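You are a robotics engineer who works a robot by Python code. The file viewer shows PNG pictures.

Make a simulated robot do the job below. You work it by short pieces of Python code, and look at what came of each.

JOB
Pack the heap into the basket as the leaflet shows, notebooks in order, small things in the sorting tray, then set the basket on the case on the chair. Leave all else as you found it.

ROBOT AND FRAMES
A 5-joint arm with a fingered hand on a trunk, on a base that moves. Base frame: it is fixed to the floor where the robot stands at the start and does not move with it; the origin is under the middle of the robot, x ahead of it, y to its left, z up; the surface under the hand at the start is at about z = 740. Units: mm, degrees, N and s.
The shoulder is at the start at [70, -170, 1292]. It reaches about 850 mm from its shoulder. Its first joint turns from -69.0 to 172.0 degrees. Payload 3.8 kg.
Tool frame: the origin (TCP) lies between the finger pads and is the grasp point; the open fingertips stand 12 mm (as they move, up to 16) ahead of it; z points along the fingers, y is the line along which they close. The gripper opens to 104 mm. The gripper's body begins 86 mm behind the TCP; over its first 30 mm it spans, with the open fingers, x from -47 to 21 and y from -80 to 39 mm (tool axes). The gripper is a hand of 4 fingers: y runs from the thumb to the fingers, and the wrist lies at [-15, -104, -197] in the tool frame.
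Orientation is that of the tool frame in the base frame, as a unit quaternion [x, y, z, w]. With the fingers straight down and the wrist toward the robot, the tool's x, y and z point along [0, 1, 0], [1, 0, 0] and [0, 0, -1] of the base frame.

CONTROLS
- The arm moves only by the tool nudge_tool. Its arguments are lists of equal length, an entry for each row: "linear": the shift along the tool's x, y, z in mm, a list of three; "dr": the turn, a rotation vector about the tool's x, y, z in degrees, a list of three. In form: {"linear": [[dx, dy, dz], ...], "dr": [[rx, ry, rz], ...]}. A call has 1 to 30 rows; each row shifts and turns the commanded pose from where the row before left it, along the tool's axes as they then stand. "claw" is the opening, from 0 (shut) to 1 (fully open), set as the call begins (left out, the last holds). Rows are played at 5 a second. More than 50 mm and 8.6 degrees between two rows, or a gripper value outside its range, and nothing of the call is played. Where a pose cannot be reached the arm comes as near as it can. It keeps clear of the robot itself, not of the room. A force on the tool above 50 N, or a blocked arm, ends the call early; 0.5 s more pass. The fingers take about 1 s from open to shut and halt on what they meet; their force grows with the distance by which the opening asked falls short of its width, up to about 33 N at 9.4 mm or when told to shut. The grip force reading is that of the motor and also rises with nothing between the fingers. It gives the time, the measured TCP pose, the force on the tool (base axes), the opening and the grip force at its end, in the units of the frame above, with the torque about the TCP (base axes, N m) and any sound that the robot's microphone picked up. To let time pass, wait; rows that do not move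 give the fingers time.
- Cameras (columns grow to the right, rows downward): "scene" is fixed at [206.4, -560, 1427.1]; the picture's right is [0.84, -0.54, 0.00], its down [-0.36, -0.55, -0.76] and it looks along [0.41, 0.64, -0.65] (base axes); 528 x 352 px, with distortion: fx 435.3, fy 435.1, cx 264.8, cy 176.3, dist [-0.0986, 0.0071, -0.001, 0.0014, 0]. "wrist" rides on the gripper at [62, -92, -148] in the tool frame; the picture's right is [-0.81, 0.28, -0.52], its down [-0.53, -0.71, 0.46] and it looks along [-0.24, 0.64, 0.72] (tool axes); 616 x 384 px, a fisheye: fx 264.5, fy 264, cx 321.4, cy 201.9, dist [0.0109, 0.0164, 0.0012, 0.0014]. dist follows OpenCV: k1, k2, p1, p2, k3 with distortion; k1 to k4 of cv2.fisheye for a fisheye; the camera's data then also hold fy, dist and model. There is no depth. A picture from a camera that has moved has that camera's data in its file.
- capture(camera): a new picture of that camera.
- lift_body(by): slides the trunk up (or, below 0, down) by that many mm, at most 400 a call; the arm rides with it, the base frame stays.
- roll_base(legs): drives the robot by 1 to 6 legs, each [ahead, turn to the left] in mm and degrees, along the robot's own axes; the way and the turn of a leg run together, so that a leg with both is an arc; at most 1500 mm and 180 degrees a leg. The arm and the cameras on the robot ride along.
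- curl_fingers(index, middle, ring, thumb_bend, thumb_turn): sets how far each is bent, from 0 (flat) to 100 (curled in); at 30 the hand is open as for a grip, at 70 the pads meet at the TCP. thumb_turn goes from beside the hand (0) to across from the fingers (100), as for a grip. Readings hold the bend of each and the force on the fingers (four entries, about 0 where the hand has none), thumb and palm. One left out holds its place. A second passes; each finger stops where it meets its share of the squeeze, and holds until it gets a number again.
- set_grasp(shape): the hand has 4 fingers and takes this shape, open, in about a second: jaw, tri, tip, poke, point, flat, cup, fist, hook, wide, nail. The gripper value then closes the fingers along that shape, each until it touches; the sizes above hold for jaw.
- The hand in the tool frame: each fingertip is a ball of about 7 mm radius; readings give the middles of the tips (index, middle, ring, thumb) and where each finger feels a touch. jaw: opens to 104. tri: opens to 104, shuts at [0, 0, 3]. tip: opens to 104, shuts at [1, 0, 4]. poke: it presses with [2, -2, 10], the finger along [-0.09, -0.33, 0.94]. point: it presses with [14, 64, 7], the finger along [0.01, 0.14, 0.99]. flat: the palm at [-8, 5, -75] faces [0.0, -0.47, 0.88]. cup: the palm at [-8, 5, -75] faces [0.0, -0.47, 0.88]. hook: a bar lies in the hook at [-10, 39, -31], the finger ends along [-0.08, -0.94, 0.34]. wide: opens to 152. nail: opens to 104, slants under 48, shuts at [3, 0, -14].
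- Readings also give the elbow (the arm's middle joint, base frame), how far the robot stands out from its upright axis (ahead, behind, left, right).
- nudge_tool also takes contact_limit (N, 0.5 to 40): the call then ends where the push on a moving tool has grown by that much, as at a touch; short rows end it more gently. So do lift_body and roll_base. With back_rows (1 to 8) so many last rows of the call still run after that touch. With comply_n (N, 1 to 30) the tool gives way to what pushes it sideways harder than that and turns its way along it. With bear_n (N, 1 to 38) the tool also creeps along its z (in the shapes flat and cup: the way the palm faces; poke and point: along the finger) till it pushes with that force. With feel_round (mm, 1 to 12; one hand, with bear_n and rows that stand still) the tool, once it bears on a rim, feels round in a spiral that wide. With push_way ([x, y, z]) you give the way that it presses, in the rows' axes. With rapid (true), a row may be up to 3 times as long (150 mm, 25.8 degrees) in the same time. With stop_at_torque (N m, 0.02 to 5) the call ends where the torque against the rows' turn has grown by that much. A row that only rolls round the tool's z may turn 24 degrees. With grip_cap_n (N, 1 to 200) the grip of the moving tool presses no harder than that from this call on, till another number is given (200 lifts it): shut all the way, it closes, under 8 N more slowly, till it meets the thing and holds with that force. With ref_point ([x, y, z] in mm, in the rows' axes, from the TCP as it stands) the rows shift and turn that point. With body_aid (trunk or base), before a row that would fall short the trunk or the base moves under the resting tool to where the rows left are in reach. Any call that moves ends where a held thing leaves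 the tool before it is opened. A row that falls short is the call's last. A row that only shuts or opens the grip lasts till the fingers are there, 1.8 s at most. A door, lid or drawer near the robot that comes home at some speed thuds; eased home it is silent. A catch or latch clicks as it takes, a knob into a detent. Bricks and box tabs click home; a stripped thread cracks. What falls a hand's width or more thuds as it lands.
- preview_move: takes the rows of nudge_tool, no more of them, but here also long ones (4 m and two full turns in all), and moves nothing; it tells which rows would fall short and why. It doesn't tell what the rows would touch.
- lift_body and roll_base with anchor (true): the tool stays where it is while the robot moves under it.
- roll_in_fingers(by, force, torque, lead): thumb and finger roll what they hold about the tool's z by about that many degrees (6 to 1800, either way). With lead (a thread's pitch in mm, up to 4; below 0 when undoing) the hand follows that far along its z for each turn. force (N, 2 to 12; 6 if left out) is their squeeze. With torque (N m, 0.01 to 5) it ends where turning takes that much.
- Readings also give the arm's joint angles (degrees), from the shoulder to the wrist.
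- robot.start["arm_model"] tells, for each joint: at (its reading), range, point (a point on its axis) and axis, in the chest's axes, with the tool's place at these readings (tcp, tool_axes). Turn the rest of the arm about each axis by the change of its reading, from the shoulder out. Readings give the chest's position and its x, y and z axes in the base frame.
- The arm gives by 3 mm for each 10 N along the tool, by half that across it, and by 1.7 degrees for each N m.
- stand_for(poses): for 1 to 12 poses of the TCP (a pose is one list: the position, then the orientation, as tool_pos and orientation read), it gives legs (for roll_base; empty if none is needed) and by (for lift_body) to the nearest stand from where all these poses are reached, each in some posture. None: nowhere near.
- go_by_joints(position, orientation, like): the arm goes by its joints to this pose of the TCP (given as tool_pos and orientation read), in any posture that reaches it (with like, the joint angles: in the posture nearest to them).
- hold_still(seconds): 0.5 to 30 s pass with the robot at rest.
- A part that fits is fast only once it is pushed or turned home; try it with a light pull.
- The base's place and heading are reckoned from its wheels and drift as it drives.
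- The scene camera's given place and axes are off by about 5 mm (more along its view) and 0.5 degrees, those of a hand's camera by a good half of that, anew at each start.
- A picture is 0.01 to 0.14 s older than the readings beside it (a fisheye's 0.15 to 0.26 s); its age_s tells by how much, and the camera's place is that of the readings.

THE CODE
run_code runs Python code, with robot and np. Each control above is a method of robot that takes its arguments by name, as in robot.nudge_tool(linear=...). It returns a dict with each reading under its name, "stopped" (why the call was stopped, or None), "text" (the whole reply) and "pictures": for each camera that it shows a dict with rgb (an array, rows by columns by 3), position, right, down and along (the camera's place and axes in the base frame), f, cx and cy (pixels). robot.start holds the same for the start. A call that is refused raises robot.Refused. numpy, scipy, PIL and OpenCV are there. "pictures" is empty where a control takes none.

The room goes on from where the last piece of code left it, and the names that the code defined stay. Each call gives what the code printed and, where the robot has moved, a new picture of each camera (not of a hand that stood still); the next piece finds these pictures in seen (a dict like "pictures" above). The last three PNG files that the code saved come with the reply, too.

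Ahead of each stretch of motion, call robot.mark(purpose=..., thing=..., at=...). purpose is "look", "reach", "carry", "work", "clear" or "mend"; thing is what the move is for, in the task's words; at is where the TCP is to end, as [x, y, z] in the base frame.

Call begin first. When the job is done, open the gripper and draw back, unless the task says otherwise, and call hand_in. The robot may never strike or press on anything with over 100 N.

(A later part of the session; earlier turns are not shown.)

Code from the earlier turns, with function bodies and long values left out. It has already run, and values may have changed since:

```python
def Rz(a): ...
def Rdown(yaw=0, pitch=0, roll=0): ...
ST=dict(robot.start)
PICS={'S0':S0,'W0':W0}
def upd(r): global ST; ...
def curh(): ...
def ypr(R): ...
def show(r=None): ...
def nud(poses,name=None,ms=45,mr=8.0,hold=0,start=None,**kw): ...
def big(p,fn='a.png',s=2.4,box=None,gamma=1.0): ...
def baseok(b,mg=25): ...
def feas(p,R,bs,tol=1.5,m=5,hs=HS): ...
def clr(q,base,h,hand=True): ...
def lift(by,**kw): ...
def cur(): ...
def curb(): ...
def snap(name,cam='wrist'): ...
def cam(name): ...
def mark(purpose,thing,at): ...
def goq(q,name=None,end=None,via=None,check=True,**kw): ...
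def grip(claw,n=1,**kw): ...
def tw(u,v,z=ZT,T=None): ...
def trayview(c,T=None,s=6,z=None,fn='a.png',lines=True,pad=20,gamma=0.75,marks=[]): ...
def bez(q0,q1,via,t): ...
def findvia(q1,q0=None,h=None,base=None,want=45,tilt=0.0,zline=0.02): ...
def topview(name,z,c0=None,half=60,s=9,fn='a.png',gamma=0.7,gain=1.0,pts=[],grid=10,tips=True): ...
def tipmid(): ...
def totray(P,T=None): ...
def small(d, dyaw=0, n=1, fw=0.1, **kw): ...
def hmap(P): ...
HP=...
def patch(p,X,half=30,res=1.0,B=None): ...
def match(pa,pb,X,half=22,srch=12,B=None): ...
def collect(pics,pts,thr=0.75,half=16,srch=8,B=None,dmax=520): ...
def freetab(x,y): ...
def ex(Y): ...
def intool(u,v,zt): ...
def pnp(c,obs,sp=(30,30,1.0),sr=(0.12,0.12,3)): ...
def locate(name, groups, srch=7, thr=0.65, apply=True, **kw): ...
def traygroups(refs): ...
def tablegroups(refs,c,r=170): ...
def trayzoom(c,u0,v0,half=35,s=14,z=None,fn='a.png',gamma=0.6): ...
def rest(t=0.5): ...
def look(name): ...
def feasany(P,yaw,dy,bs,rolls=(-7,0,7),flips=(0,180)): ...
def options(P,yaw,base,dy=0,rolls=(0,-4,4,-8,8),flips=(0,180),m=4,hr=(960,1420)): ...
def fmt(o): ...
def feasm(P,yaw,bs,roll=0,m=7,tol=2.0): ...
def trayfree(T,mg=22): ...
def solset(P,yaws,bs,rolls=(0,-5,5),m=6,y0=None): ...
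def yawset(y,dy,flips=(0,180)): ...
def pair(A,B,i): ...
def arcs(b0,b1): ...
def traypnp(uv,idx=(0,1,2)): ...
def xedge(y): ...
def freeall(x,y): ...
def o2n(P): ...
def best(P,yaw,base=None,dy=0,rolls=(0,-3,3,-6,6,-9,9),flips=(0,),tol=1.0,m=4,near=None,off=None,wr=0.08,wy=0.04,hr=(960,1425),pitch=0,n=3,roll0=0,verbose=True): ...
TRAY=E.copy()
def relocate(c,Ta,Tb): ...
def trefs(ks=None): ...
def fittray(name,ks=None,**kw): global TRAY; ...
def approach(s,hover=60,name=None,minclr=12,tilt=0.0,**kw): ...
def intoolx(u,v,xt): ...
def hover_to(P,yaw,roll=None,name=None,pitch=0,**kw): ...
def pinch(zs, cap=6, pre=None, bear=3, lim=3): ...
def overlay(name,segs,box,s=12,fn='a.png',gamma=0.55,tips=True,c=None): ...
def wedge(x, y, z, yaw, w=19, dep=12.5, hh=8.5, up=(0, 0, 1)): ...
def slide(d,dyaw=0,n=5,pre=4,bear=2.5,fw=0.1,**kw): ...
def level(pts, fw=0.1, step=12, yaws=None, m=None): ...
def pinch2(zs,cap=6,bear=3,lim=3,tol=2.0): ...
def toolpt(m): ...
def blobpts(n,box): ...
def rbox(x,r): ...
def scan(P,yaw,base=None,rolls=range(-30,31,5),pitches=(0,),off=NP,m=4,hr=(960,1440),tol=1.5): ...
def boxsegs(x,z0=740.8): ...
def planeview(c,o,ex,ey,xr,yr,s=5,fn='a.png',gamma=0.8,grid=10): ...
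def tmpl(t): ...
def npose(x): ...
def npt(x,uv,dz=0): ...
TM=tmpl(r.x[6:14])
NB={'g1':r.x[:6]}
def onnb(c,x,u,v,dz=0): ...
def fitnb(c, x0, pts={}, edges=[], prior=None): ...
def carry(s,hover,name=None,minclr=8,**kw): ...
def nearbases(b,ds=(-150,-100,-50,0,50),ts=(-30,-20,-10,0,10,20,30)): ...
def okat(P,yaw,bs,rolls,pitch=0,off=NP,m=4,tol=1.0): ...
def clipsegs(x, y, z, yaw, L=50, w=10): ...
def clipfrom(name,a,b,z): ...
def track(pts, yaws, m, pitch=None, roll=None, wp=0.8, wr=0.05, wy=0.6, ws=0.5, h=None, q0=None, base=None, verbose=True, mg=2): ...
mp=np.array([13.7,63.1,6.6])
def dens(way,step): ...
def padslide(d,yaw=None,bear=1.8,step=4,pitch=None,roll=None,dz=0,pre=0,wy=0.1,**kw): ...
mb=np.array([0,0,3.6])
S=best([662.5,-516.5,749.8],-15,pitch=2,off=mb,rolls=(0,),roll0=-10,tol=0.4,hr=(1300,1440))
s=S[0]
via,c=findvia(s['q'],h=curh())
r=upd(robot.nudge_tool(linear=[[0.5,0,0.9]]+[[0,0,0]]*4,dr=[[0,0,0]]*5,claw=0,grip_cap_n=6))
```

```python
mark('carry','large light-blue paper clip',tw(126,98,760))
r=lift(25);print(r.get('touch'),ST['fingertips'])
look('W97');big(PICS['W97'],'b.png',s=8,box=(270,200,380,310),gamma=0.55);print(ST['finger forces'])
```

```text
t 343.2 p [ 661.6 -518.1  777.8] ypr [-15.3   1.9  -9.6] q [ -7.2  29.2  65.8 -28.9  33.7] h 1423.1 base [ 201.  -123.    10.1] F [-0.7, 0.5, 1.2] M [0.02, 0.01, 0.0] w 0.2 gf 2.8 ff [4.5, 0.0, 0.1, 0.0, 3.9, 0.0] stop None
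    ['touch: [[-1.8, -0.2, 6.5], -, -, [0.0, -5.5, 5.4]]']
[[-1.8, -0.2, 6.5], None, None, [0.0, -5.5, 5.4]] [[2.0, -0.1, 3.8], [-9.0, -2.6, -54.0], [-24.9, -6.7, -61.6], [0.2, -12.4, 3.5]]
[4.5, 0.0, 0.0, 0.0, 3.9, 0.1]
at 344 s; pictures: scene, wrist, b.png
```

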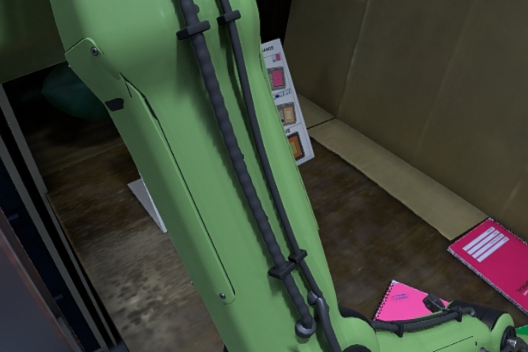

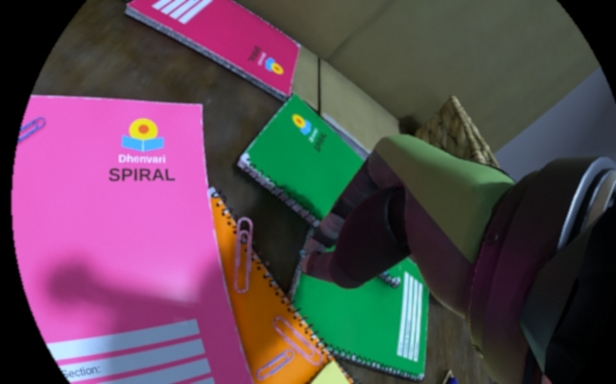

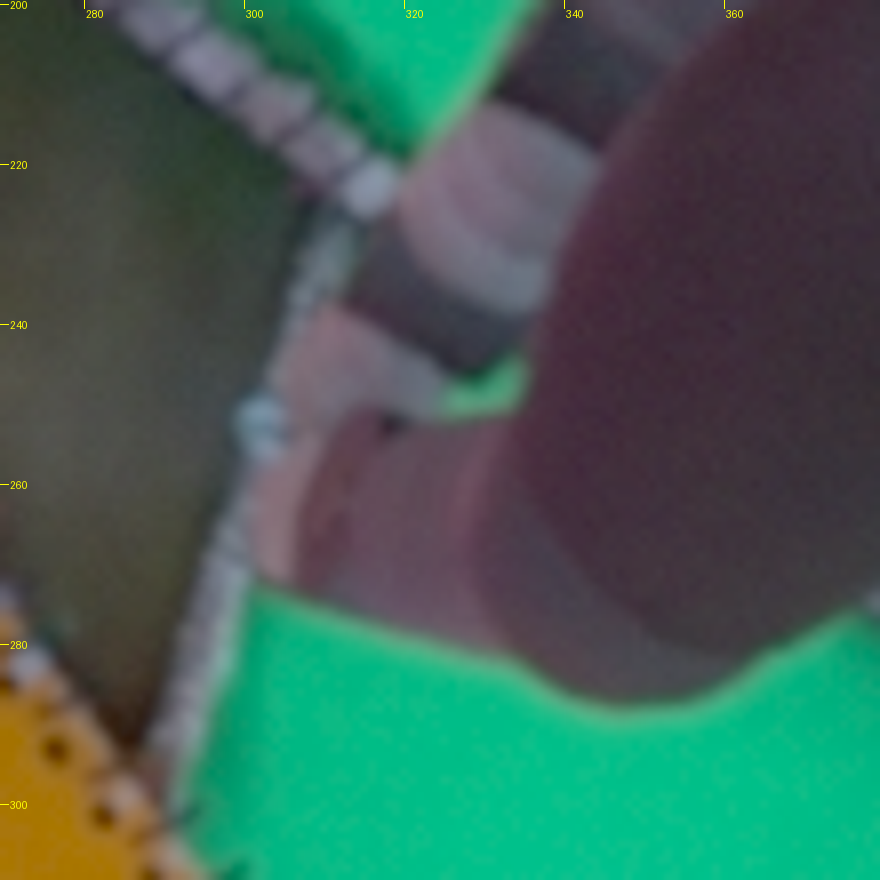

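```python
mc=np.array([-15,-4.5,4.0])
S=best(tw(126,82,757),-50,dy=6,off=mc,rolls=(0,-3,3,-6),tol=0.8);s=S[0]
print(np.round([clr(s['q'],curb(),s['h']+d,hand=False) for d in (0,25)]))
print(HP.shape,HP)
```

```text
1.9 yaw -46(+4) roll 3 h 1284 m 12 q [-54, 70, 72, -12, 118] err 0.0
[51. 76.]
(14, 3) [[  10  -45   -7]
 [  -8  -45   -7]
 [  10   45   -7]
 [  -8   45   -7]
 [ -40   45  -30]
 [  20   60  -50]
 [ -47   60  -60]
 [ -40  -65  -70]
 [  20  -65  -70]
 [ -40  -80 -110]
 [  92  -92 -148]
 [  62 -122 -148]
 [  62  -92 -123]
 [  82  -72 -133]]
at 344 s; pictures: none, as the robot has not moved
```

```python
for yw in (-65,-55,-45):
  for ro in (-20,-15,-10,-5,0,5):
    for pi in (0,4):
        S=best(tw(126,82,757),yw,off=mc,rolls=(0,),roll0=ro,pitch=pi,tol=0.6,verbose=False,hr=(960,1440))
        for s in S[:1]: print(pi,fmt(s))
```

```text
0 yaw -65(+0) roll -20 h 1396 m 29 q [0, 41, 32, -38, 66]
4 yaw -65(+0) roll -20 h 1364 m 48 q [-12, 45, 51, -48, 75]
4 yaw -65(+0) roll -15 h 1380 m 45 q [-12, 44, 47, -40, 78]
4 yaw -65(+0) roll -10 h 1396 m 39 q [-11, 43, 42, -32, 80]
4 yaw -65(+0) roll -5 h 1408 m 34 q [-10, 42, 36, -23, 82]
4 yaw -65(+0) roll 0 h 1420 m 25 q [-7, 41, 27, -13, 83]
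4 yaw -65(+0) roll 5 h 1408 m 33 q [-14, 43, 35, -11, 91]
0 yaw -55(+0) roll -20 h 1400 m 34 q [-6, 41, 37, -32, 62]
4 yaw -55(+0) roll -20 h 1352 m 46 q [-20, 47, 59, -44, 74]
4 yaw -55(+0) roll -15 h 1372 m 47 q [-19, 46, 53, -35, 76]
4 yaw -55(+0) roll -10 h 1392 m 43 q [-16, 44, 46, -25, 76]
4 yaw -55(+0) roll -5 h 1416 m 28 q [-9, 41, 31, -12, 74]
4 yaw -55(+0) roll 0 h 1276 m 11 q [-55, 71, 78, -27, 125]
0 yaw -55(+0) roll 5 h 1276 m 8 q [-57, 73, 75, -18, 131]
4 yaw -55(+0) roll 5 h 1320 m 24 q [-41, 59, 66, -18, 110]
0 yaw -45(+0) roll -20 h 1400 m 38 q [-11, 42, 41, -26, 58]
4 yaw -45(+0) roll -20 h 1332 m 36 q [-29, 52, 67, -39, 75]
4 yaw -45(+0) roll -15 h 1356 m 39 q [-26, 49, 60, -30, 75]
4 yaw -45(+0) roll -10 h 1388 m 45 q [-20, 45, 47, -17, 72]
4 yaw -45(+0) roll -5 h 1296 m 18 q [-47, 64, 74, -24, 104]
0 yaw -45(+0) roll 0 h 1276 m 9 q [-57, 73, 74, -15, 119]
4 yaw -45(+0) roll 0 h 1324 m 26 q [-40, 58, 65, -14, 98]
0 yaw -45(+0) roll 5 h 1292 m 15 q [-51, 67, 68, -8, 114]
4 yaw -45(+0) roll 5 h 1336 m 29 q [-37, 55, 58, -5, 98]
at 344 s; pictures: none, as the robot has not moved
```

```python
s=best(tw(126,82,757),-58,off=mc,rolls=(0,),roll0=-9,pitch=3.5,tol=0.6,hr=(1300,1440))[0]
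carry(s,22,name='W98',minclr=8)
c=fittray('W98');print(totray(toolpt(mc)),totray(tipmid()),ST['finger forces'])
trayview(c,marks=[totray(toolpt(mc))[:2],totray(tipmid())[:2]],fn='a.png')
big(PICS['W98'],'b.png',s=5,box=(220,150,420,350),gamma=0.6)
```

```text
0.6 yaw -58(+0) roll -9 h 1404 m 36 q [-11, 42, 39, -23, 76] err 0.1
via [-0.8  2.   2.5 -0.4 -0.1] clear [31, 31, 31, 31, 31, 31, 31, 31, 31, 31, 31, 31, 31, 31, 30] tilt 10.2
t 344.4 p [ 662.4 -517.2  792.7] ypr [-15.2   1.9  -9.7] q [ -7.1  29.2  65.9 -28.9  33.7] h 1438.5 base [ 199.8 -122.4   10.1] F [0.7, 1.3, 0.0] M [0.01, 0.01, 0.04] w 0.2 gf 2.9 ff [4.5, 0.0, 0.0, 0.0, 3.9, 0.0] stop None
    ['touch: [[-2.0, 0.7, 7.2], -, -, [0.1, -6.1, 4.9]]']
t 346.7 p [ 509.6 -752.4  793.2] ypr [-57.8   3.5  -9.1] q [-12.2  42.6  39.7 -23.3  76.1] h 1437.3 base [ 201.6 -122.7   10.1] F [0.2, -0.7, -0.2] M [0.02, 0.0, 0.0] w 0.2 gf 3.3 ff [4.4, 0.0, 0.0, 0.0, 3.9, 0.0] stop None
    ['touch: [[-2.4, 0.2, 7.5], -, -, [0.1, -5.6, 5.6]]', "joints allow a turn about the tool's z of: [0.0, 0.0]"]
t 347.6 p [ 508.7 -753.   782.2] ypr [-57.8   3.4  -9.3] q [-12.1  42.6  39.7 -23.4  75.9] h 1426.3 base [ 199.7 -123.8   10.1] F [0.0, -0.1, -0.8] M [0.04, -0.02, -0.01] w 0.2 gf 2.8 ff [4.5, 0.0, 0.0, 0.0, 3.9, 0.0] stop None
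    ['touch: [[-2.0, -0.1, 6.7], -, -, [-0.5, -7.1, 5.3]]']
located: n 10 inliers 5 med 0.69 fix [-0.05, -1.27, -0.25, 0.01, 0.0, 0.18]
tray [ 356.5 -697.5  -55.7] dz 0.3
[126.7  79.3 780.2] [125.6  95.3 777.9] [4.6, 0.1, 0.0, 0.0, 3.9, 0.0]
at 348 s; pictures: scene, wrist, a.png, b.png
```

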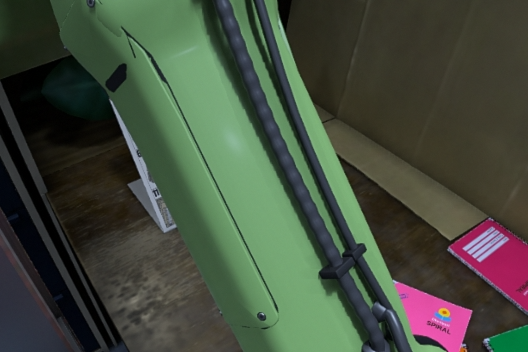

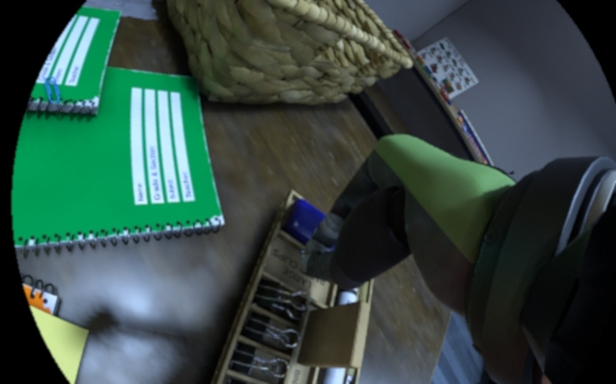

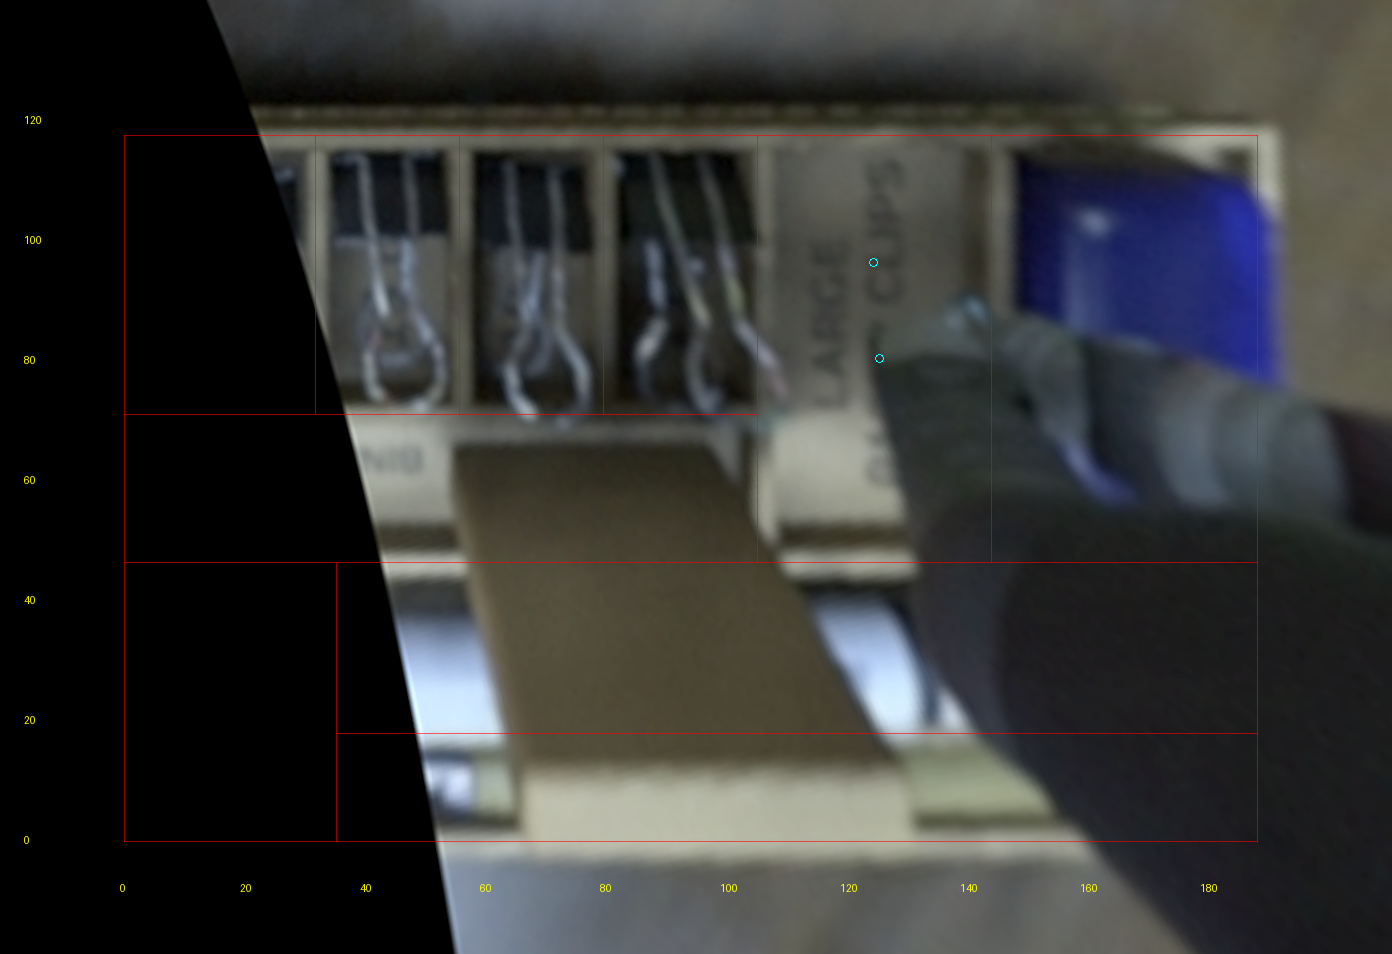

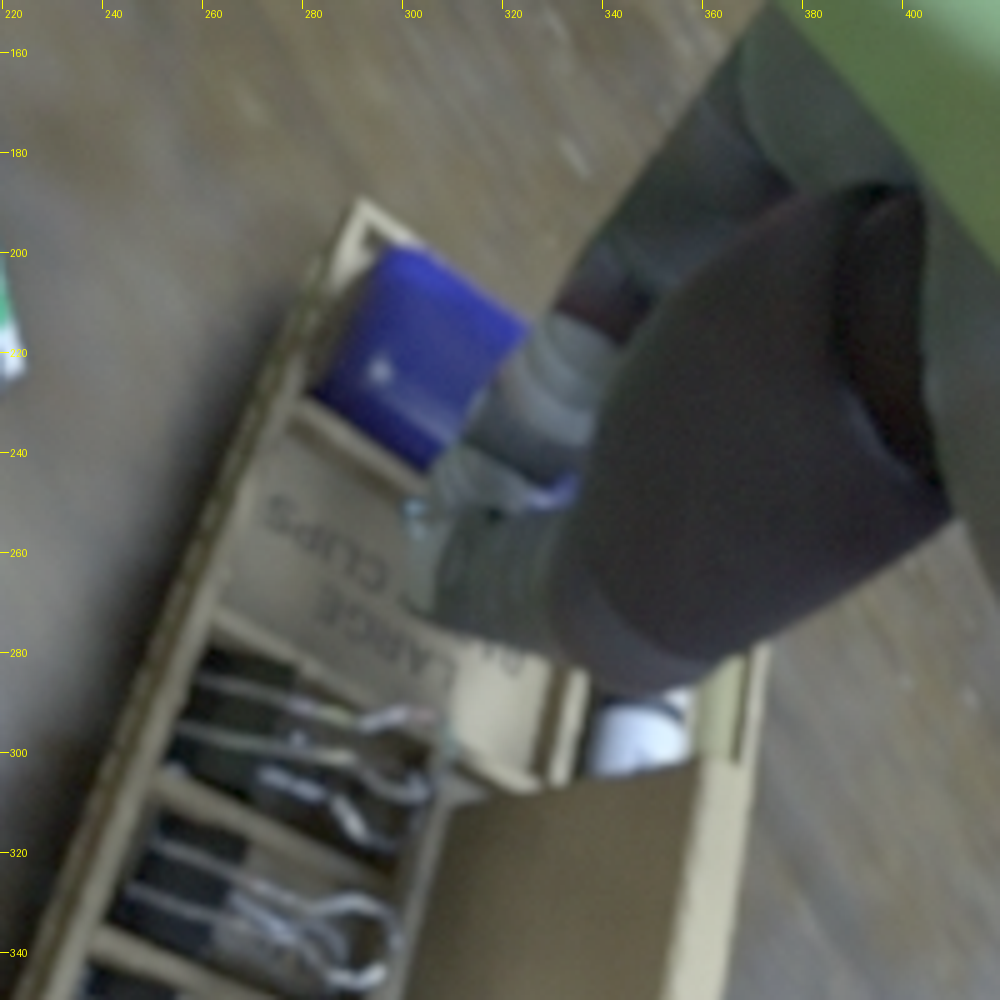

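```python
small(Rz(TRAY[2])@[1.5,2.5,-5],n=2)
r=lift(757.5-tipmid()[2],contact_limit=2);print(totray(toolpt(mc)),totray(tipmid()))
if tipmid()[2]<762:
    mark('clear','large light-blue paper clip',cur()[0]+[0,0,40])
    grip(0.07,n=3)
    lift(42);look('W99')
    trayview(cam('W99'),fn='a.png',z=743)
```

```text
small: lean [ 0.1  0.4 -0.1] err 0.01
t 348.8 p [ 512.1 -753.1  775.2] ypr [-57.9   3.5  -8.7] q [ -9.3  41.8  35.5 -20.9  74.2] h 1426.3 base [ 200.  -123.9   10.1] F [0.2, 0.2, -0.6] M [-0.04, -0.01, -0.01] w 0.2 gf 3.0 ff [4.6, 0.0, 0.1, 0.1, 4.0, 0.0] stop None
    ['touch: [[-2.4, -0.1, 6.6], -, -, [0.1, -6.2, 4.7]]', "joints allow a turn about the tool's z of: [0.0, 0.0]"]
t 350.4 p [ 512.2 -752.2  762.4] ypr [-57.8   3.4  -8.8] q [ -9.1  41.8  35.3 -20.9  74.1] h 1414.4 base [ 200.3 -123.1   10.1] F [-0.9, -0.3, -0.9] M [0.01, 0.0, 0.02] w 0.2 gf 3.1 ff [4.5, 0.1, 0.0, 0.0, 3.9, 0.0] stop None
    ['touch: [[-1.8, 0.4, 7.1], -, -, [0.1, -6.1, 5.3]]']
[128.   82.5 760.5] [126.9  98.5 758.3]
t 351.8 p [ 512.  -752.2  762.3] ypr [-57.8   3.4  -8.9] q [ -9.1  41.8  35.3 -20.9  74.1] h 1414.4 base [ 200.3 -123.1   10.1] F [0.1, 0.7, -1.4] M [-0.03, 0.0, 0.0] w 8.9 gf 0.0 ff [0.3, 0.1, 0.1, 0.0, 0.0, 0.0] stop None
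    ['mean force: [-0.15, 0.11, 0.05]', 'touch: [[4.7, 13.1, 11.0], -, -, -]', "joints allow a turn about the tool's z of: [0.0, 0.0]"]
t 353.0 p [ 513.  -752.8  804.6] ypr [-57.7   3.4  -8.6] q [ -9.3  41.8  35.5 -21.   74.2] h 1455.6 base [ 201.2 -124.    10.1] F [1.2, 0.3, 0.5] M [0.01, -0.01, -0.01] w 9.6 gf 0.1 ff [0.0, 0.0, 0.2, 0.1, 0.0, 0.1] stop None
at 353 s; pictures: scene, wrist, a.png
```

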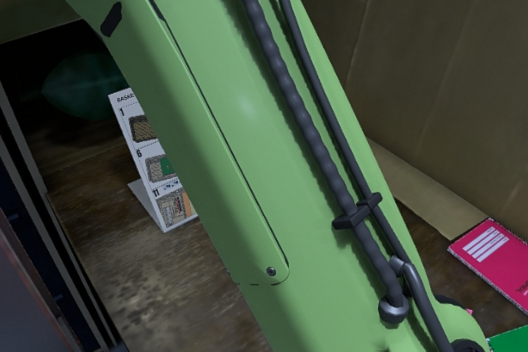

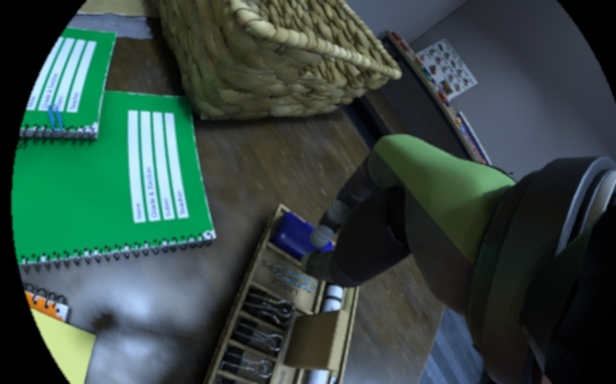

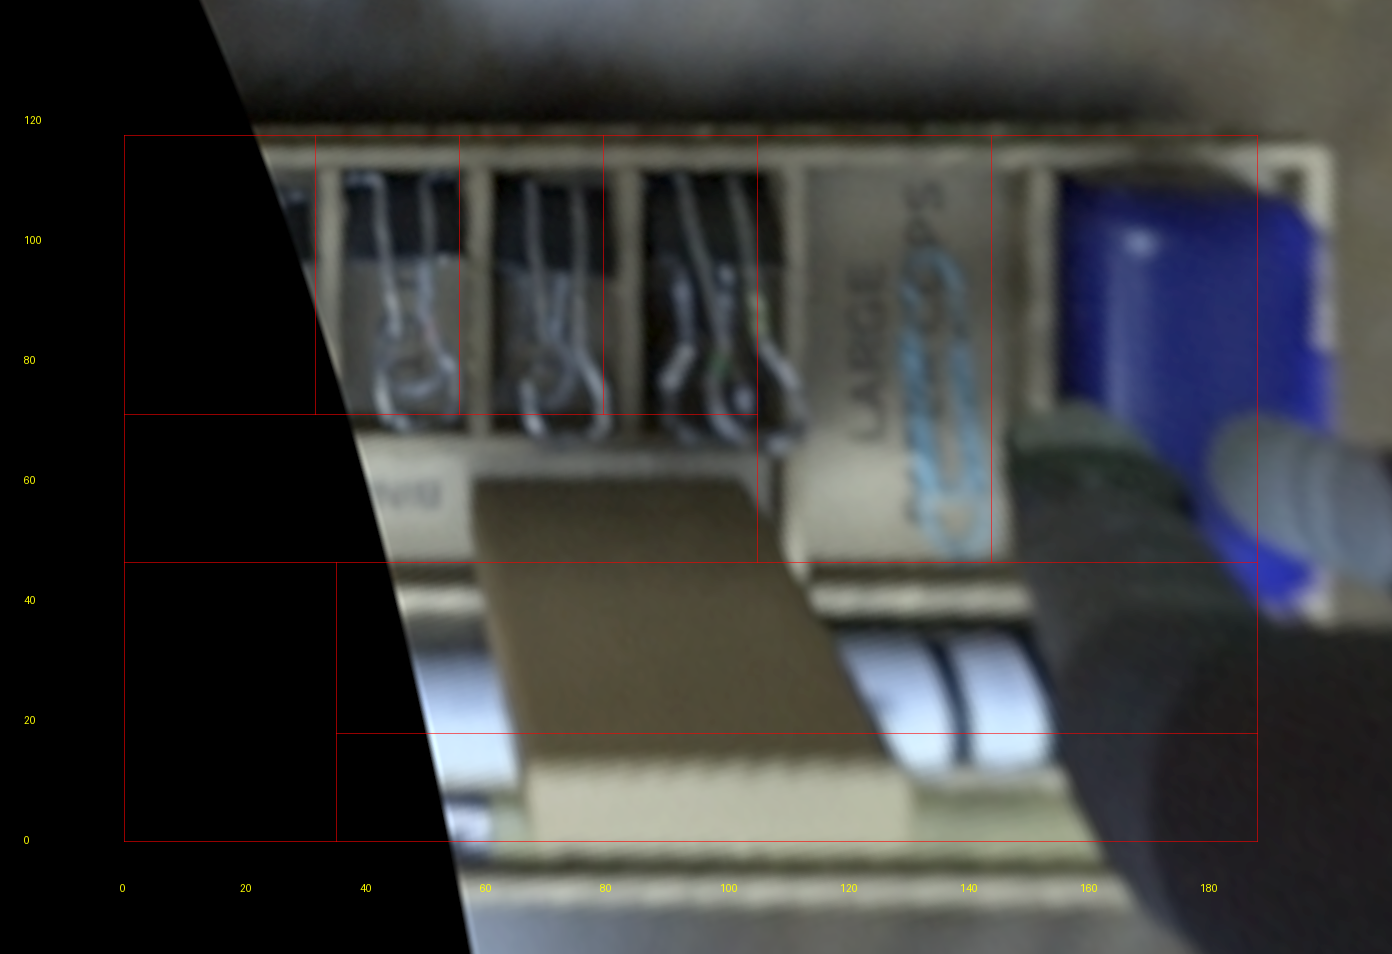

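```python
topview('W87',759,c0=(682,-622),half=40,s=12,fn='a.png',tips=False)
x=NB['g1'];print({k:npt(x,TM[k]).round(1) for k in ('TL','TR','BR','BL')})
for yw in (-80,-65,-50,-35,-20):
    print(yw,'start',scan([680,-621,759],yw,pitches=(4,),off=mp,rolls=range(-10,11,5),tol=0.6))
    print(yw,'end  ',scan([848,-492,749],yw,pitches=(4,),off=mp,rolls=range(-10,11,5),tol=0.6))
for yw in (-90,-77,-65): print(yw,'pinch',scan([857,-487,749],yw,pitches=(0,2,),off=mb,rolls=range(-15,16,5),tol=0.6))
for yw in (-125,-110,-95,55,70,85): print(yw,'pinch p1',scan([740,-407,755],yw,pitches=(0,2,),off=mb,rolls=range(-15,16,5),tol=0.6))
```

```text
{'TL': array([ 714.1, -451.2,  758.5]), 'TR': array([ 854.8, -487.6,  749.2]), 'BR': array([ 803.1, -687.6,  749.9]), 'BL': array([ 662.4, -651.2,  759.2])}
-80 start {(4, -10): (1188, 1196), (4, -5): (1216, 1224), (4, 0): (1232, 1240), (4, 5): (1240, 1248), (4, 10): (1240, 1248)}
-80 end   {}
-65 start {(4, -10): (1240, 1244), (4, -5): (1260, 1268), (4, 0): (1276, 1280), (4, 5): (1280, 1288), (4, 10): (1276, 1284)}
-65 end   {}
-50 start {(4, -10): (1276, 1284), (4, -5): (1296, 1304), (4, 0): (1312, 1320), (4, 5): (1316, 1328), (4, 10): (1312, 1332)}
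-50 end   {(4, 0): (1000, 1004), (4, 5): (1108, 1120), (4, 10): (1164, 1176)}
-35 start {(4, -10): (1312, 1320), (4, -5): (1340, 1356), (4, 0): (1384, 1416), (4, 5): (1228, 1228), (4, 10): (1244, 1248)}
-35 end   {(4, -10): (1064, 1084), (4, -5): (1164, 1176), (4, 0): (1232, 1248), (4, 5): (1300, 1316), (4, 10): (1376, 1408)}
-20 start {(4, -10): (1224, 1436), (4, -5): (1236, 1236), (4, 0): (1244, 1248), (4, 5): (1252, 1252), (4, 10): (1256, 1256)}
-20 end   {(4, -10): (1264, 1280), (4, -5): (1356, 1380), (4, 10): (1104, 1104)}
-90 pinch {}
-77 pinch {}
-65 pinch {(0, 10): (960, 1056), (0, 15): (1128, 1148), (2, 15): (1076, 1100)}
-125 pinch p1 {}
-110 pinch p1 {}
-95 pinch p1 {}
55 pinch p1 {(0, -15): (1080, 1080), (0, -10): (1076, 1076), (0, -5): (1068, 1068), (0, 0): (1052, 1056), (0, 5): (1032, 1036), (0, 10): (1008, 1012), (0, 15): (968, 976), (2, -15): (1076, 1076), (2, -10): (1072, 1072), (2, -5): (1064, 1064), (2, 0): (1048, 1048), (2, 5): (1028, 1032), (2, 10): (1000, 1004), (2, 15): (960, 968)}
70 pinch p1 {(0, -15): (1064, 1068), (0, -10): (1056, 1056), (0, -5): (1040, 1044), (0, 0): (1020, 1024), (0, 5): (992, 996), (2, -15): (1060, 1064), (2, -10): (1052, 1052), (2, -5): (1036, 1036), (2, 0): (1012, 1016), (2, 5): (980, 984)}
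85 pinch p1 {(0, -15): (1044, 1044), (0, -10): (1028, 1032), (0, -5): (1008, 1012), (0, 0): (976, 984), (2, -15): (1036, 1036), (2, -10): (1020, 1024), (2, -5): (996, 1000), (2, 0): (960, 968)}
at 353 s; pictures: a.png
```

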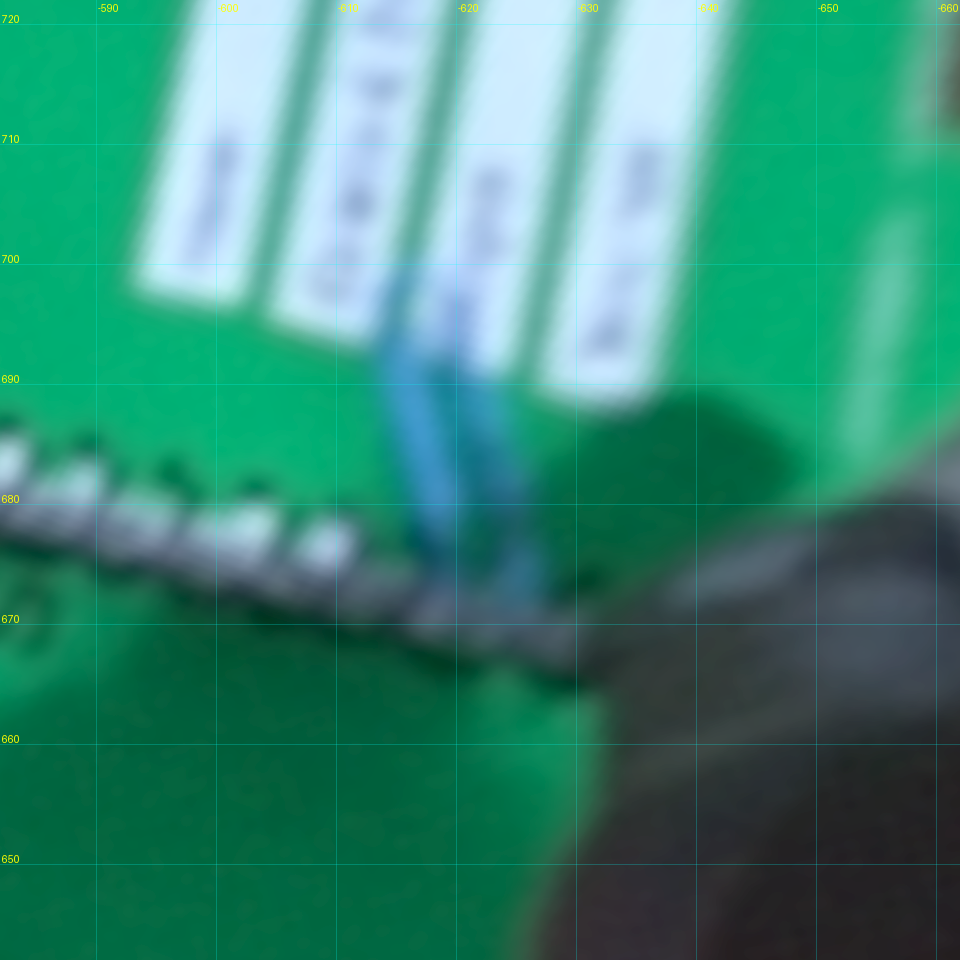

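```python
def nbz(x,P):
    o,R=npose(x);n=R[:,2];return o[2]-(n[0]*(P[0]-o[0])+n[1]*(P[1]-o[1]))/n[2]
A=np.array([682,-621.]);C=np.array([854.8,-487.6]);ax=np.radians(48);E=C-7*np.array([np.cos(ax),np.sin(ax)])+1.5*np.array([-np.sin(ax),np.cos(ax)])
d=dens([A,E],16);pts=np.c_[d,[nbz(NB['g1'],p)+1 for p in d]]
for y0 in (-60,-52):
  for ro in (0,-4):
    S=best([*A,760],y0,pitch=6,off=mp,rolls=(0,),roll0=ro,tol=0.5,hr=(1200,1420));s=S[0]
    ps,Q=track(pts,np.linspace(y0,y0+35,len(pts)+1)[1:],mp,pitch=6,roll=-3,wp=0.4,wr=0.1,wy=0.5,h=s['h'],q0=s['q'])
for yw in (-45,-38,-30): print(yw,'pinch',scan([858,-484,749.5],yw,pitches=(0,2,),off=mb,rolls=range(-15,16,5),tol=0.6))
```

```text
1.7 yaw -60(+0) roll 0 h 1264 m 44 q [-18, 46, 98, -71, 89] err 0.1
   0 q [-17.  45.  97. -69.  85.] ypr [-57.4   5.6   0. ] err 0.0
   3 q [-12.  42.  95. -65.  76.] ypr [-49.9   5.2   0.1] err 0.0
   6 q [ -7.  38.  91. -61.  65.] ypr [-42.4   5.4  -0.3] err 0.0
   9 q [ -2.  35.  87. -58.  54.] ypr [-34.9   5.8  -1.6] err 0.0
   12 q [  4.  31.  82. -55.  43.] ypr [-27.5   6.1  -3.8] err 0.0
   13 q [  6.  30.  80. -54.  39.] ypr [-25.1   6.2  -4.6] err 0.0
   1.8 yaw -60(+0) roll -4 h 1252 m 38 q [-16, 46, 99, -77, 85] err 0.1
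   0 q [-15.  45.  98. -75.  82.] ypr [-57.5   5.8  -3.4] err 0.0
   3 q [-12.  42.  97. -69.  74.] ypr [-49.9   5.5  -1.8] err 0.0
   6 q [ -7.  39.  94. -65.  65.] ypr [-42.4   5.7  -1.5] err 0.0
   9 q [ -2.  35.  89. -61.  54.] ypr [-35.    6.   -2.6] err 0.0
   12 q [  4.  32.  84. -58.  43.] ypr [-27.6   6.2  -4.6] err 0.0
   13 q [  6.  30.  82. -57.  39.] ypr [-25.1   6.2  -5.3] err 0.0
   1.5 yaw -52(+0) roll 0 h 1280 m 43 q [-22, 47, 95, -60, 86] err 0.0
   0 q [-20.  46.  94. -60.  82.] ypr [-49.5   5.8  -0.5] err 0.0
   3 q [-14.  42.  92. -57.  70.] ypr [-42.    5.8  -2.1] err 0.0
   6 q [ -8.  38.  88. -55.  58.] ypr [-34.5   6.   -3.9] err 0.0
   9 q [ -2.  34.  84. -52.  46.] ypr [-27.1   6.3  -6.1] err 0.0
   12 q [  4.  31.  78. -50.  34.] ypr [-19.7   6.4  -8.8] err 0.0
   13 q [  6.  29.  76. -49.  30.] ypr [-17.2   6.4  -9.8] err 0.0
   1.6 yaw -52(+0) roll -4 h 1272 m 45 q [-20, 47, 97, -66, 82] err 0.0
   0 q [-19.  46.  96. -65.  79.] ypr [-49.5   5.8  -3.7] err 0.0
   3 q [-14.  43.  93. -60.  69.] ypr [-42.    5.9  -3.5] err 0.0
   6 q [ -8.  39.  90. -57.  58.] ypr [-34.6   6.2  -4.6] err 0.0
   9 q [ -2.  35.  86. -54.  46.] ypr [-27.1   6.4  -6.7] err 0.0
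   12 q [  4.  31.  80. -52.  34.] ypr [-19.7   6.4  -9.3] err 0.0
   13 q [  6.  30.  78. -51.  30.] ypr [-17.3   6.4 -10.2] err 0.0
-45 pinch {(0, 0): (1148, 1172), (0, 5): (1244, 1260), (0, 10): (1316, 1332), (2, 0): (1108, 1132), (2, 5): (1208, 1224), (2, 10): (1280, 1300), (2, 15): (1348, 1348)}
-38 pinch {(0, -5): (1132, 1156), (0, 0): (1244, 1260), (0, 5): (1328, 1340), (2, -5): (1092, 1120), (2, 0): (1212, 1232), (2, 5): (1296, 1316)}
-30 pinch {(0, -10): (1120, 1148), (0, -5): (1244, 1264), (0, 0): (1336, 1336), (2, -10): (1092, 1120), (2, -5): (1220, 1240), (2, 0): (1316, 1332)}
at 353 s; pictures: none, as the robot has not moved
```

```python
s=best([683,-620.5,760],-60,pitch=6,off=mp,rolls=(0,),tol=0.5,hr=(1200,1420))[0]
mark('reach','small blue paper clip',s['p'])
r=upd(robot.set_grasp(shape='point'))
via,c=findvia(s['q'],h=curh())
goq(s['q'],via=via,end=(s['p']+[0,0,curh()-s['h']],s['R']))
lift(s['h']+26-curh())
look('W100');print(toolpt(mp))
topview('W100',759,c0=(682,-622),half=45,s=10,fn='a.png',tips=False,pts=[toolpt(mp)])
```

```text
1.7 yaw -60(+0) roll 0 h 1264 m 44 q [-18, 46, 97, -71, 88] err 0.1
via [-2.1  1.8  3.2 -2.2 -0.4] clear [44, 54, 64, 74, 84, 94, 105, 115, 125, 136, 146, 157, 167, 178, 189] tilt 9.7
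t 357.2 p [ 637.2 -571.6  952.6] ypr [-60.4   6.1   0. ] q [-18.5  46.   98.1 -71.3  89. ] h 1455.6 base [ 201.  -123.7   10.1] F [0.2, 0.7, -0.1] M [-0.03, -0.01, -0.01] w 96.0 gf 0.0 ff [0.1, 0.1, 0.0, 0.1, 0.0, 0.1] stop None
    ["joints allow a turn about the tool's z of: [0.0, 0.0]"]
t 359.4 p [ 637.2 -570.8  787.8] ypr [-60.3   6.1   0.1] q [-18.5  46.   98.4 -71.6  88.9] h 1289.4 base [ 201.3 -124.1   10.1] F [0.0, 0.0, 0.2] M [0.0, 0.0, 0.0] w 96.0 gf 0.1 ff [0.0, 0.1, 0.0, 0.0, 0.0, 0.0] stop None
[ 680.3 -619.5  788.1]
at 360 s; pictures: scene, wrist, a.png
```

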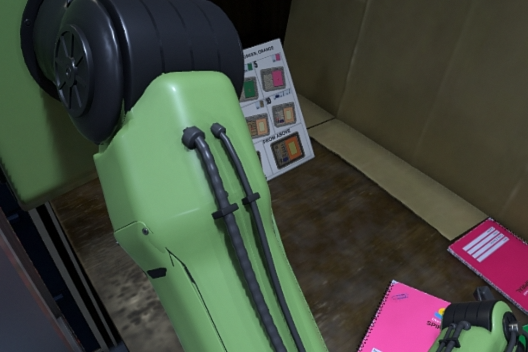

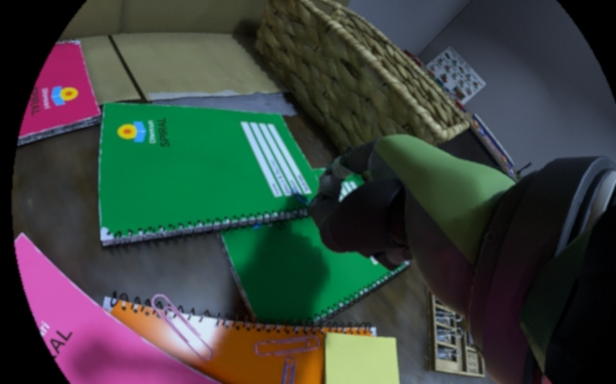

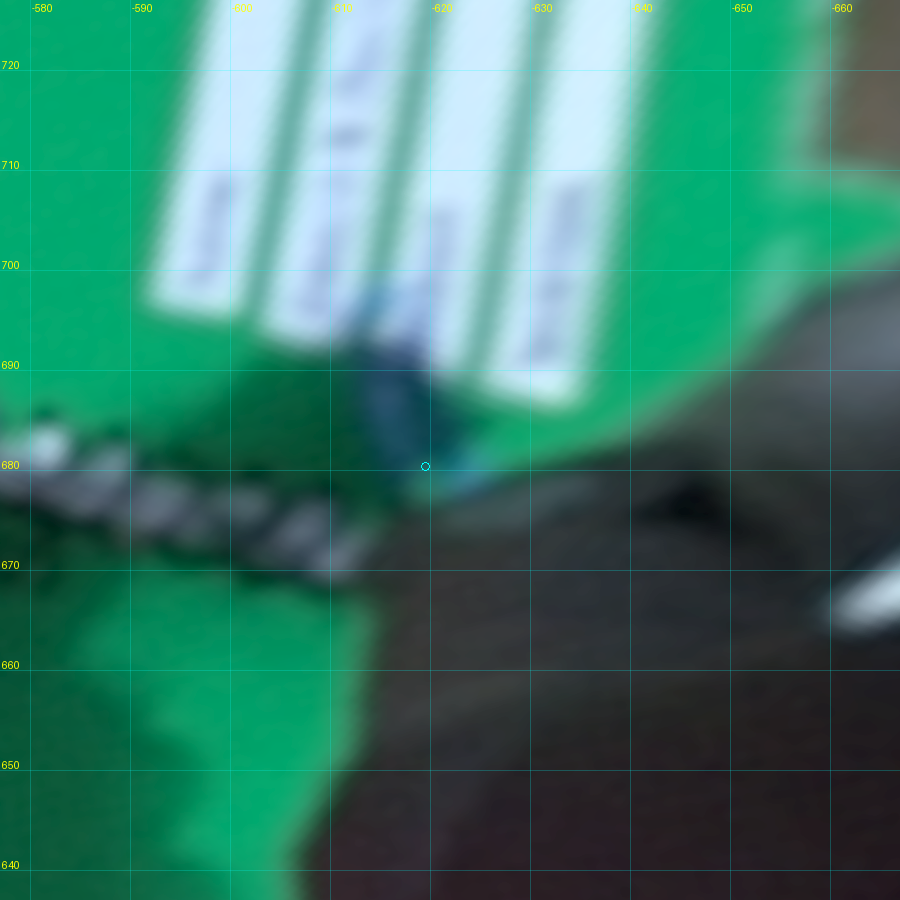

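```python
def padto(P,dz=0,n=2):
    P0=toolpt(mp);e=ypr(cur()[1]);pts=[P0+(np.array([P[0],P[1],P0[2]+dz])-P0)*(i+1)/n for i in range(n)]
    ps,Q=track(pts,[e[0]]*n,mp,pitch=e[1],roll=e[2],wp=0.5,wr=0.15,wy=0.2,verbose=False);return nud(ps)
padto([682.4,-618.7],dz=-2)
r=lift(757.5-toolpt(mp)[2],contact_limit=1.2);print(r.get('touch'),ST['fingertips'][0],toolpt(mp))
look('W101');print(toolpt(mp),ST['finger forces'])
topview('W101',759.3,c0=(682,-622),half=45,s=10,fn='a.png',tips=False,pts=[toolpt(mp)])
```

```text
t 360.5 p [ 641.3 -571.3  786.5] ypr [-60.3   5.8  -0. ] q [-17.8  45.6  97.4 -71.1  88.3] h 1289.2 base [ 200.6 -124.3   10.1] F [-0.2, 0.3, 0.4] M [0.01, -0.02, 0.02] w 96.0 gf 0.0 ff [0.1, 0.0, 0.0, 0.0, 0.0, 0.0] stop None
    ["joints allow a turn about the tool's z of: [0.0, 0.0]"]
t 362.8 p [ 640.9 -571.7  756.3] ypr [-60.2   5.6   0.3] q [-17.7  45.3  96.8 -70.3  88.2] h 1262.7 base [ 199.9 -122.8   10.1] F [-1.0, -0.5, 0.4] M [-0.03, -0.02, 0.0] w 96.0 gf 0.0 ff [0.8, 0.1, 0.0, 0.0, 0.0, 0.0] stop None
    ['touch: [[14.1, 61.8, 5.4], -, -, -]']
[[14.1, 61.8, 5.4], None, None, None] [13.7, 62.5, 0.2] [ 684.3 -619.9  756. ]
[ 684.3 -620.   756.2] [0.8, 0.1, 0.0, 0.0, 0.0, 0.0]
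at 363 s; pictures: scene, wrist, a.png
```

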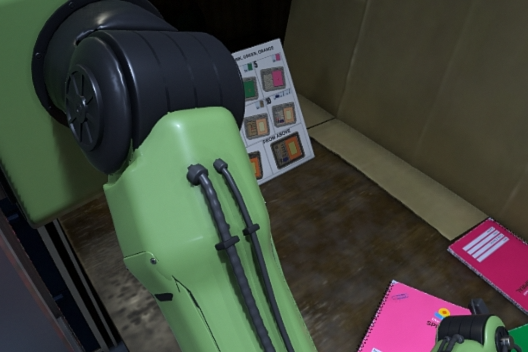

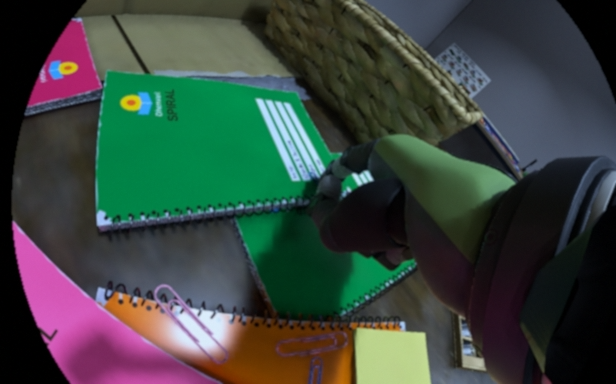

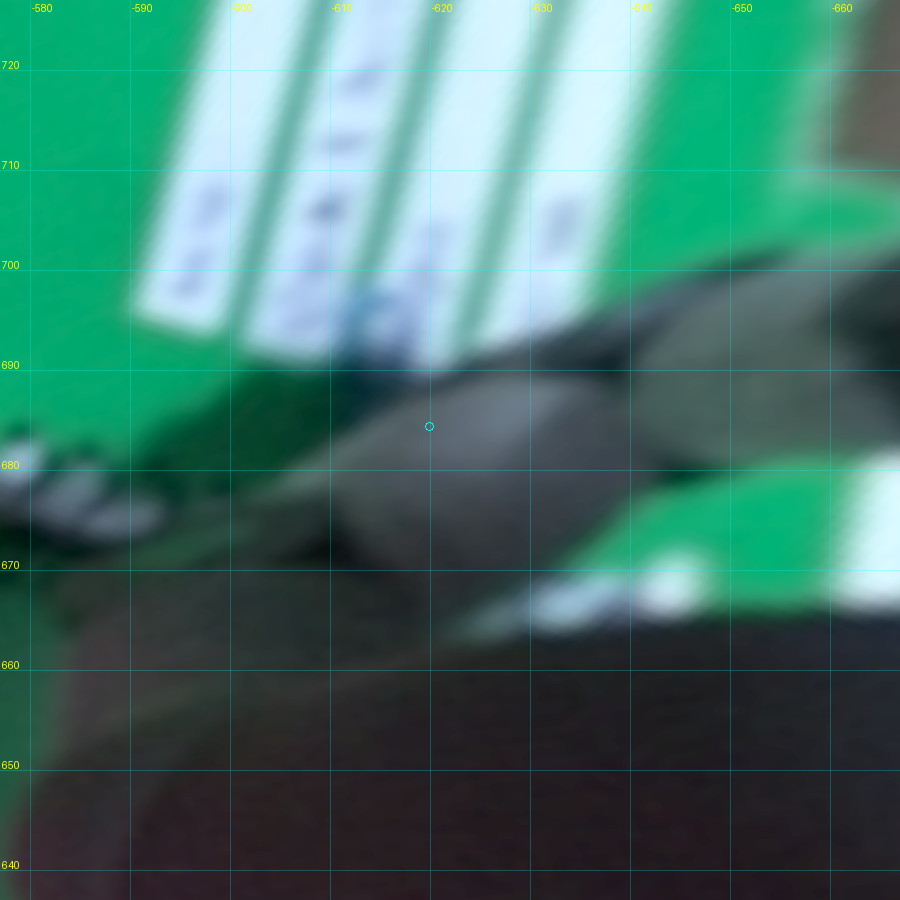

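```python
mark('work','small blue paper clip',[785,-480,750])
P0=toolpt(mp);A=P0[:2];E2=E-24*(E-A)/np.linalg.norm(E-A)
d=dens([A,E2],9);pts=np.c_[d,[nbz(NB['g1'],p)-nbz(NB['g1'],A)+P0[2]-0.3 for p in d]]
ps,Q=track(pts,np.linspace(-60.2,-26,len(pts)+1)[1:],mp,pitch=6,roll=-2,wp=0.4,wr=0.1,wy=0.5)
r=nud([cur()]*2+ps,bear_n=1.8,hold=1);print(r.get('touch'),ST['fingertips'][0],toolpt(mp))
look('W102');z=toolpt(mp)[2]+1;topview('W102',z,c0=toolpt(mp)[:2]+[10,5],half=50,s=9,fn='a.png',tips=False,pts=[toolpt(mp)])
```

```text
0 q [-17.  45.  96. -69.  86.] ypr [-58.5   5.6   0.3] err 0.0
   3 q [-15.  43.  95. -67.  80.] ypr [-53.6   5.4   0.2] err 0.0
   6 q [-12.  42.  94. -64.  75.] ypr [-48.7   5.4   0.2] err 0.0
   9 q [ -9.  40.  92. -61.  68.] ypr [-43.8   5.6  -0.3] err 0.0
   12 q [ -6.  38.  90. -59.  61.] ypr [-39.    5.9  -1.2] err 0.0
   15 q [ -3.  35.  87. -57.  54.] ypr [-34.2   6.1  -2.6] err 0.0
   18 q [  1.  33.  85. -56.  47.] ypr [-29.3   6.2  -4.3] err 0.0
   20 q [  3.  32.  82. -55.  42.] ypr [-26.1   6.3  -5.5] err 0.0
t 368.5 p [ 767.3 -489.9  750.7] ypr [-25.9   6.4  -5.5] q [  2.8  31.9  83.  -54.7  41.9] h 1262.7 base [ 199.8 -122.8   10.1] F [0.1, -1.1, 0.9] M [-0.01, -0.06, -0.04] w 0.0 gf 0.1 ff [1.3, 0.0, 0.1, 0.0, 0.1, 0.0] stop None
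    ['touch: [[13.3, 60.4, 6.3], -, -, -]', "joints allow a turn about the tool's z of: [0.0, 0.0]"]
[[13.3, 60.4, 6.3], None, None, None] [13.7, 62.5, 0.2] [ 830.1 -505.9  749.9]
at 369 s; pictures: scene, wrist, a.png
```

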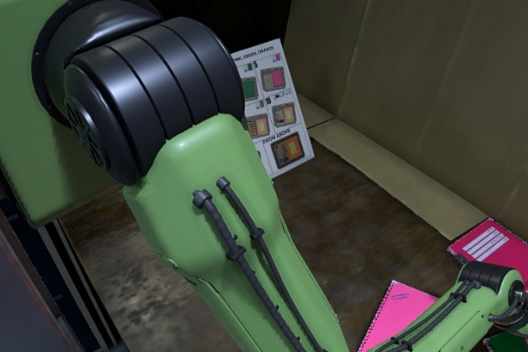

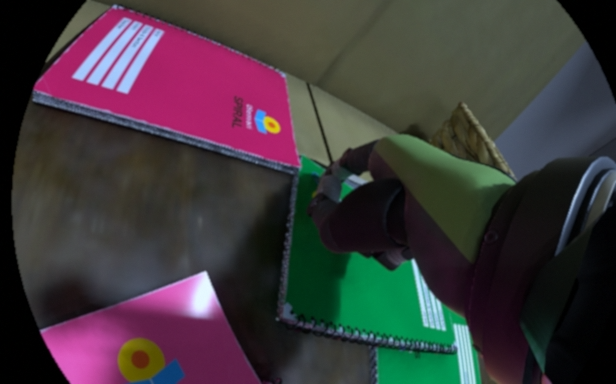

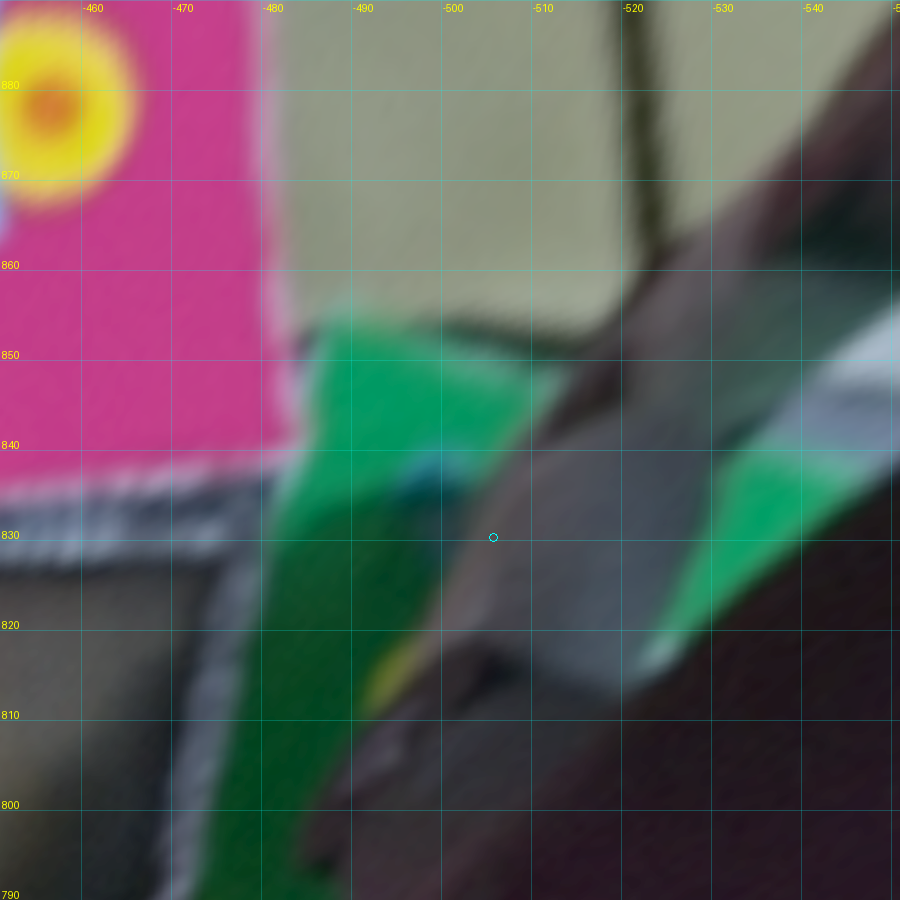

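```python
mw=np.array([-5,0,-13.])
bs=[(xedge(y)+20,y,t) for y in range(-800,-99,50) for t in (-30,-20,-10,0,10,20,30)]
bs=[]
for y in range(-850,-99,50):
    for t in (-30,-20,-10,0,10,20,30):
        x=330
        while not baseok(np.array([x,y,t],float)): x-=5
        bs.append((x,y,t))
bs=np.array(bs,float)
poses={'place':([897,-870,762],1),'crim':([840,-330,748],2),'crim2':([820,-230,748],2),'red':([418,-455,756],32),'g1':([758,-569,751],-14.5),'pink':([614,-387,757],-63),'g2':([653,-631,746],-13.3),'orange':([560,-470,750],-38)}
OKS={}
for k,(P,yw) in poses.items():
    o=np.zeros(len(bs),bool)
    R=Rdown(yw,0,0);p=np.array(P,float)-R@mw;ok,q,ms=feas(p,R,bs,tol=1.0,m=5,hs=np.arange(940,1350,4.));OKS[k]=ok.any((0,2))
for i,b in enumerate(bs):
    if OKS['place'][i]: print(b,[k for k in poses if OKS[k][i]])
```

```text
[ 220. -850.   30.] ['place']
[ 240. -800.   20.] ['place']
[ 265. -750.   10.] ['place']
[ 210. -650.  -20.] ['place']
[ 250. -550.   10.] ['place']
[ 245. -500.   10.] ['place']
[ 220. -500.   20.] ['place']
[ 240. -450.   10.] ['place', 'g2']
[ 215. -450.   20.] ['place', 'g1', 'g2']
[ 235. -400.   10.] ['place', 'g1', 'g2']
[ 210. -400.   20.] ['place', 'g1', 'g2']
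[ 235. -350.   10.] ['place', 'g1']
[ 210. -350.   20.] ['place', 'g1', 'g2']
at 369 s; pictures: none, as the robot has not moved
```

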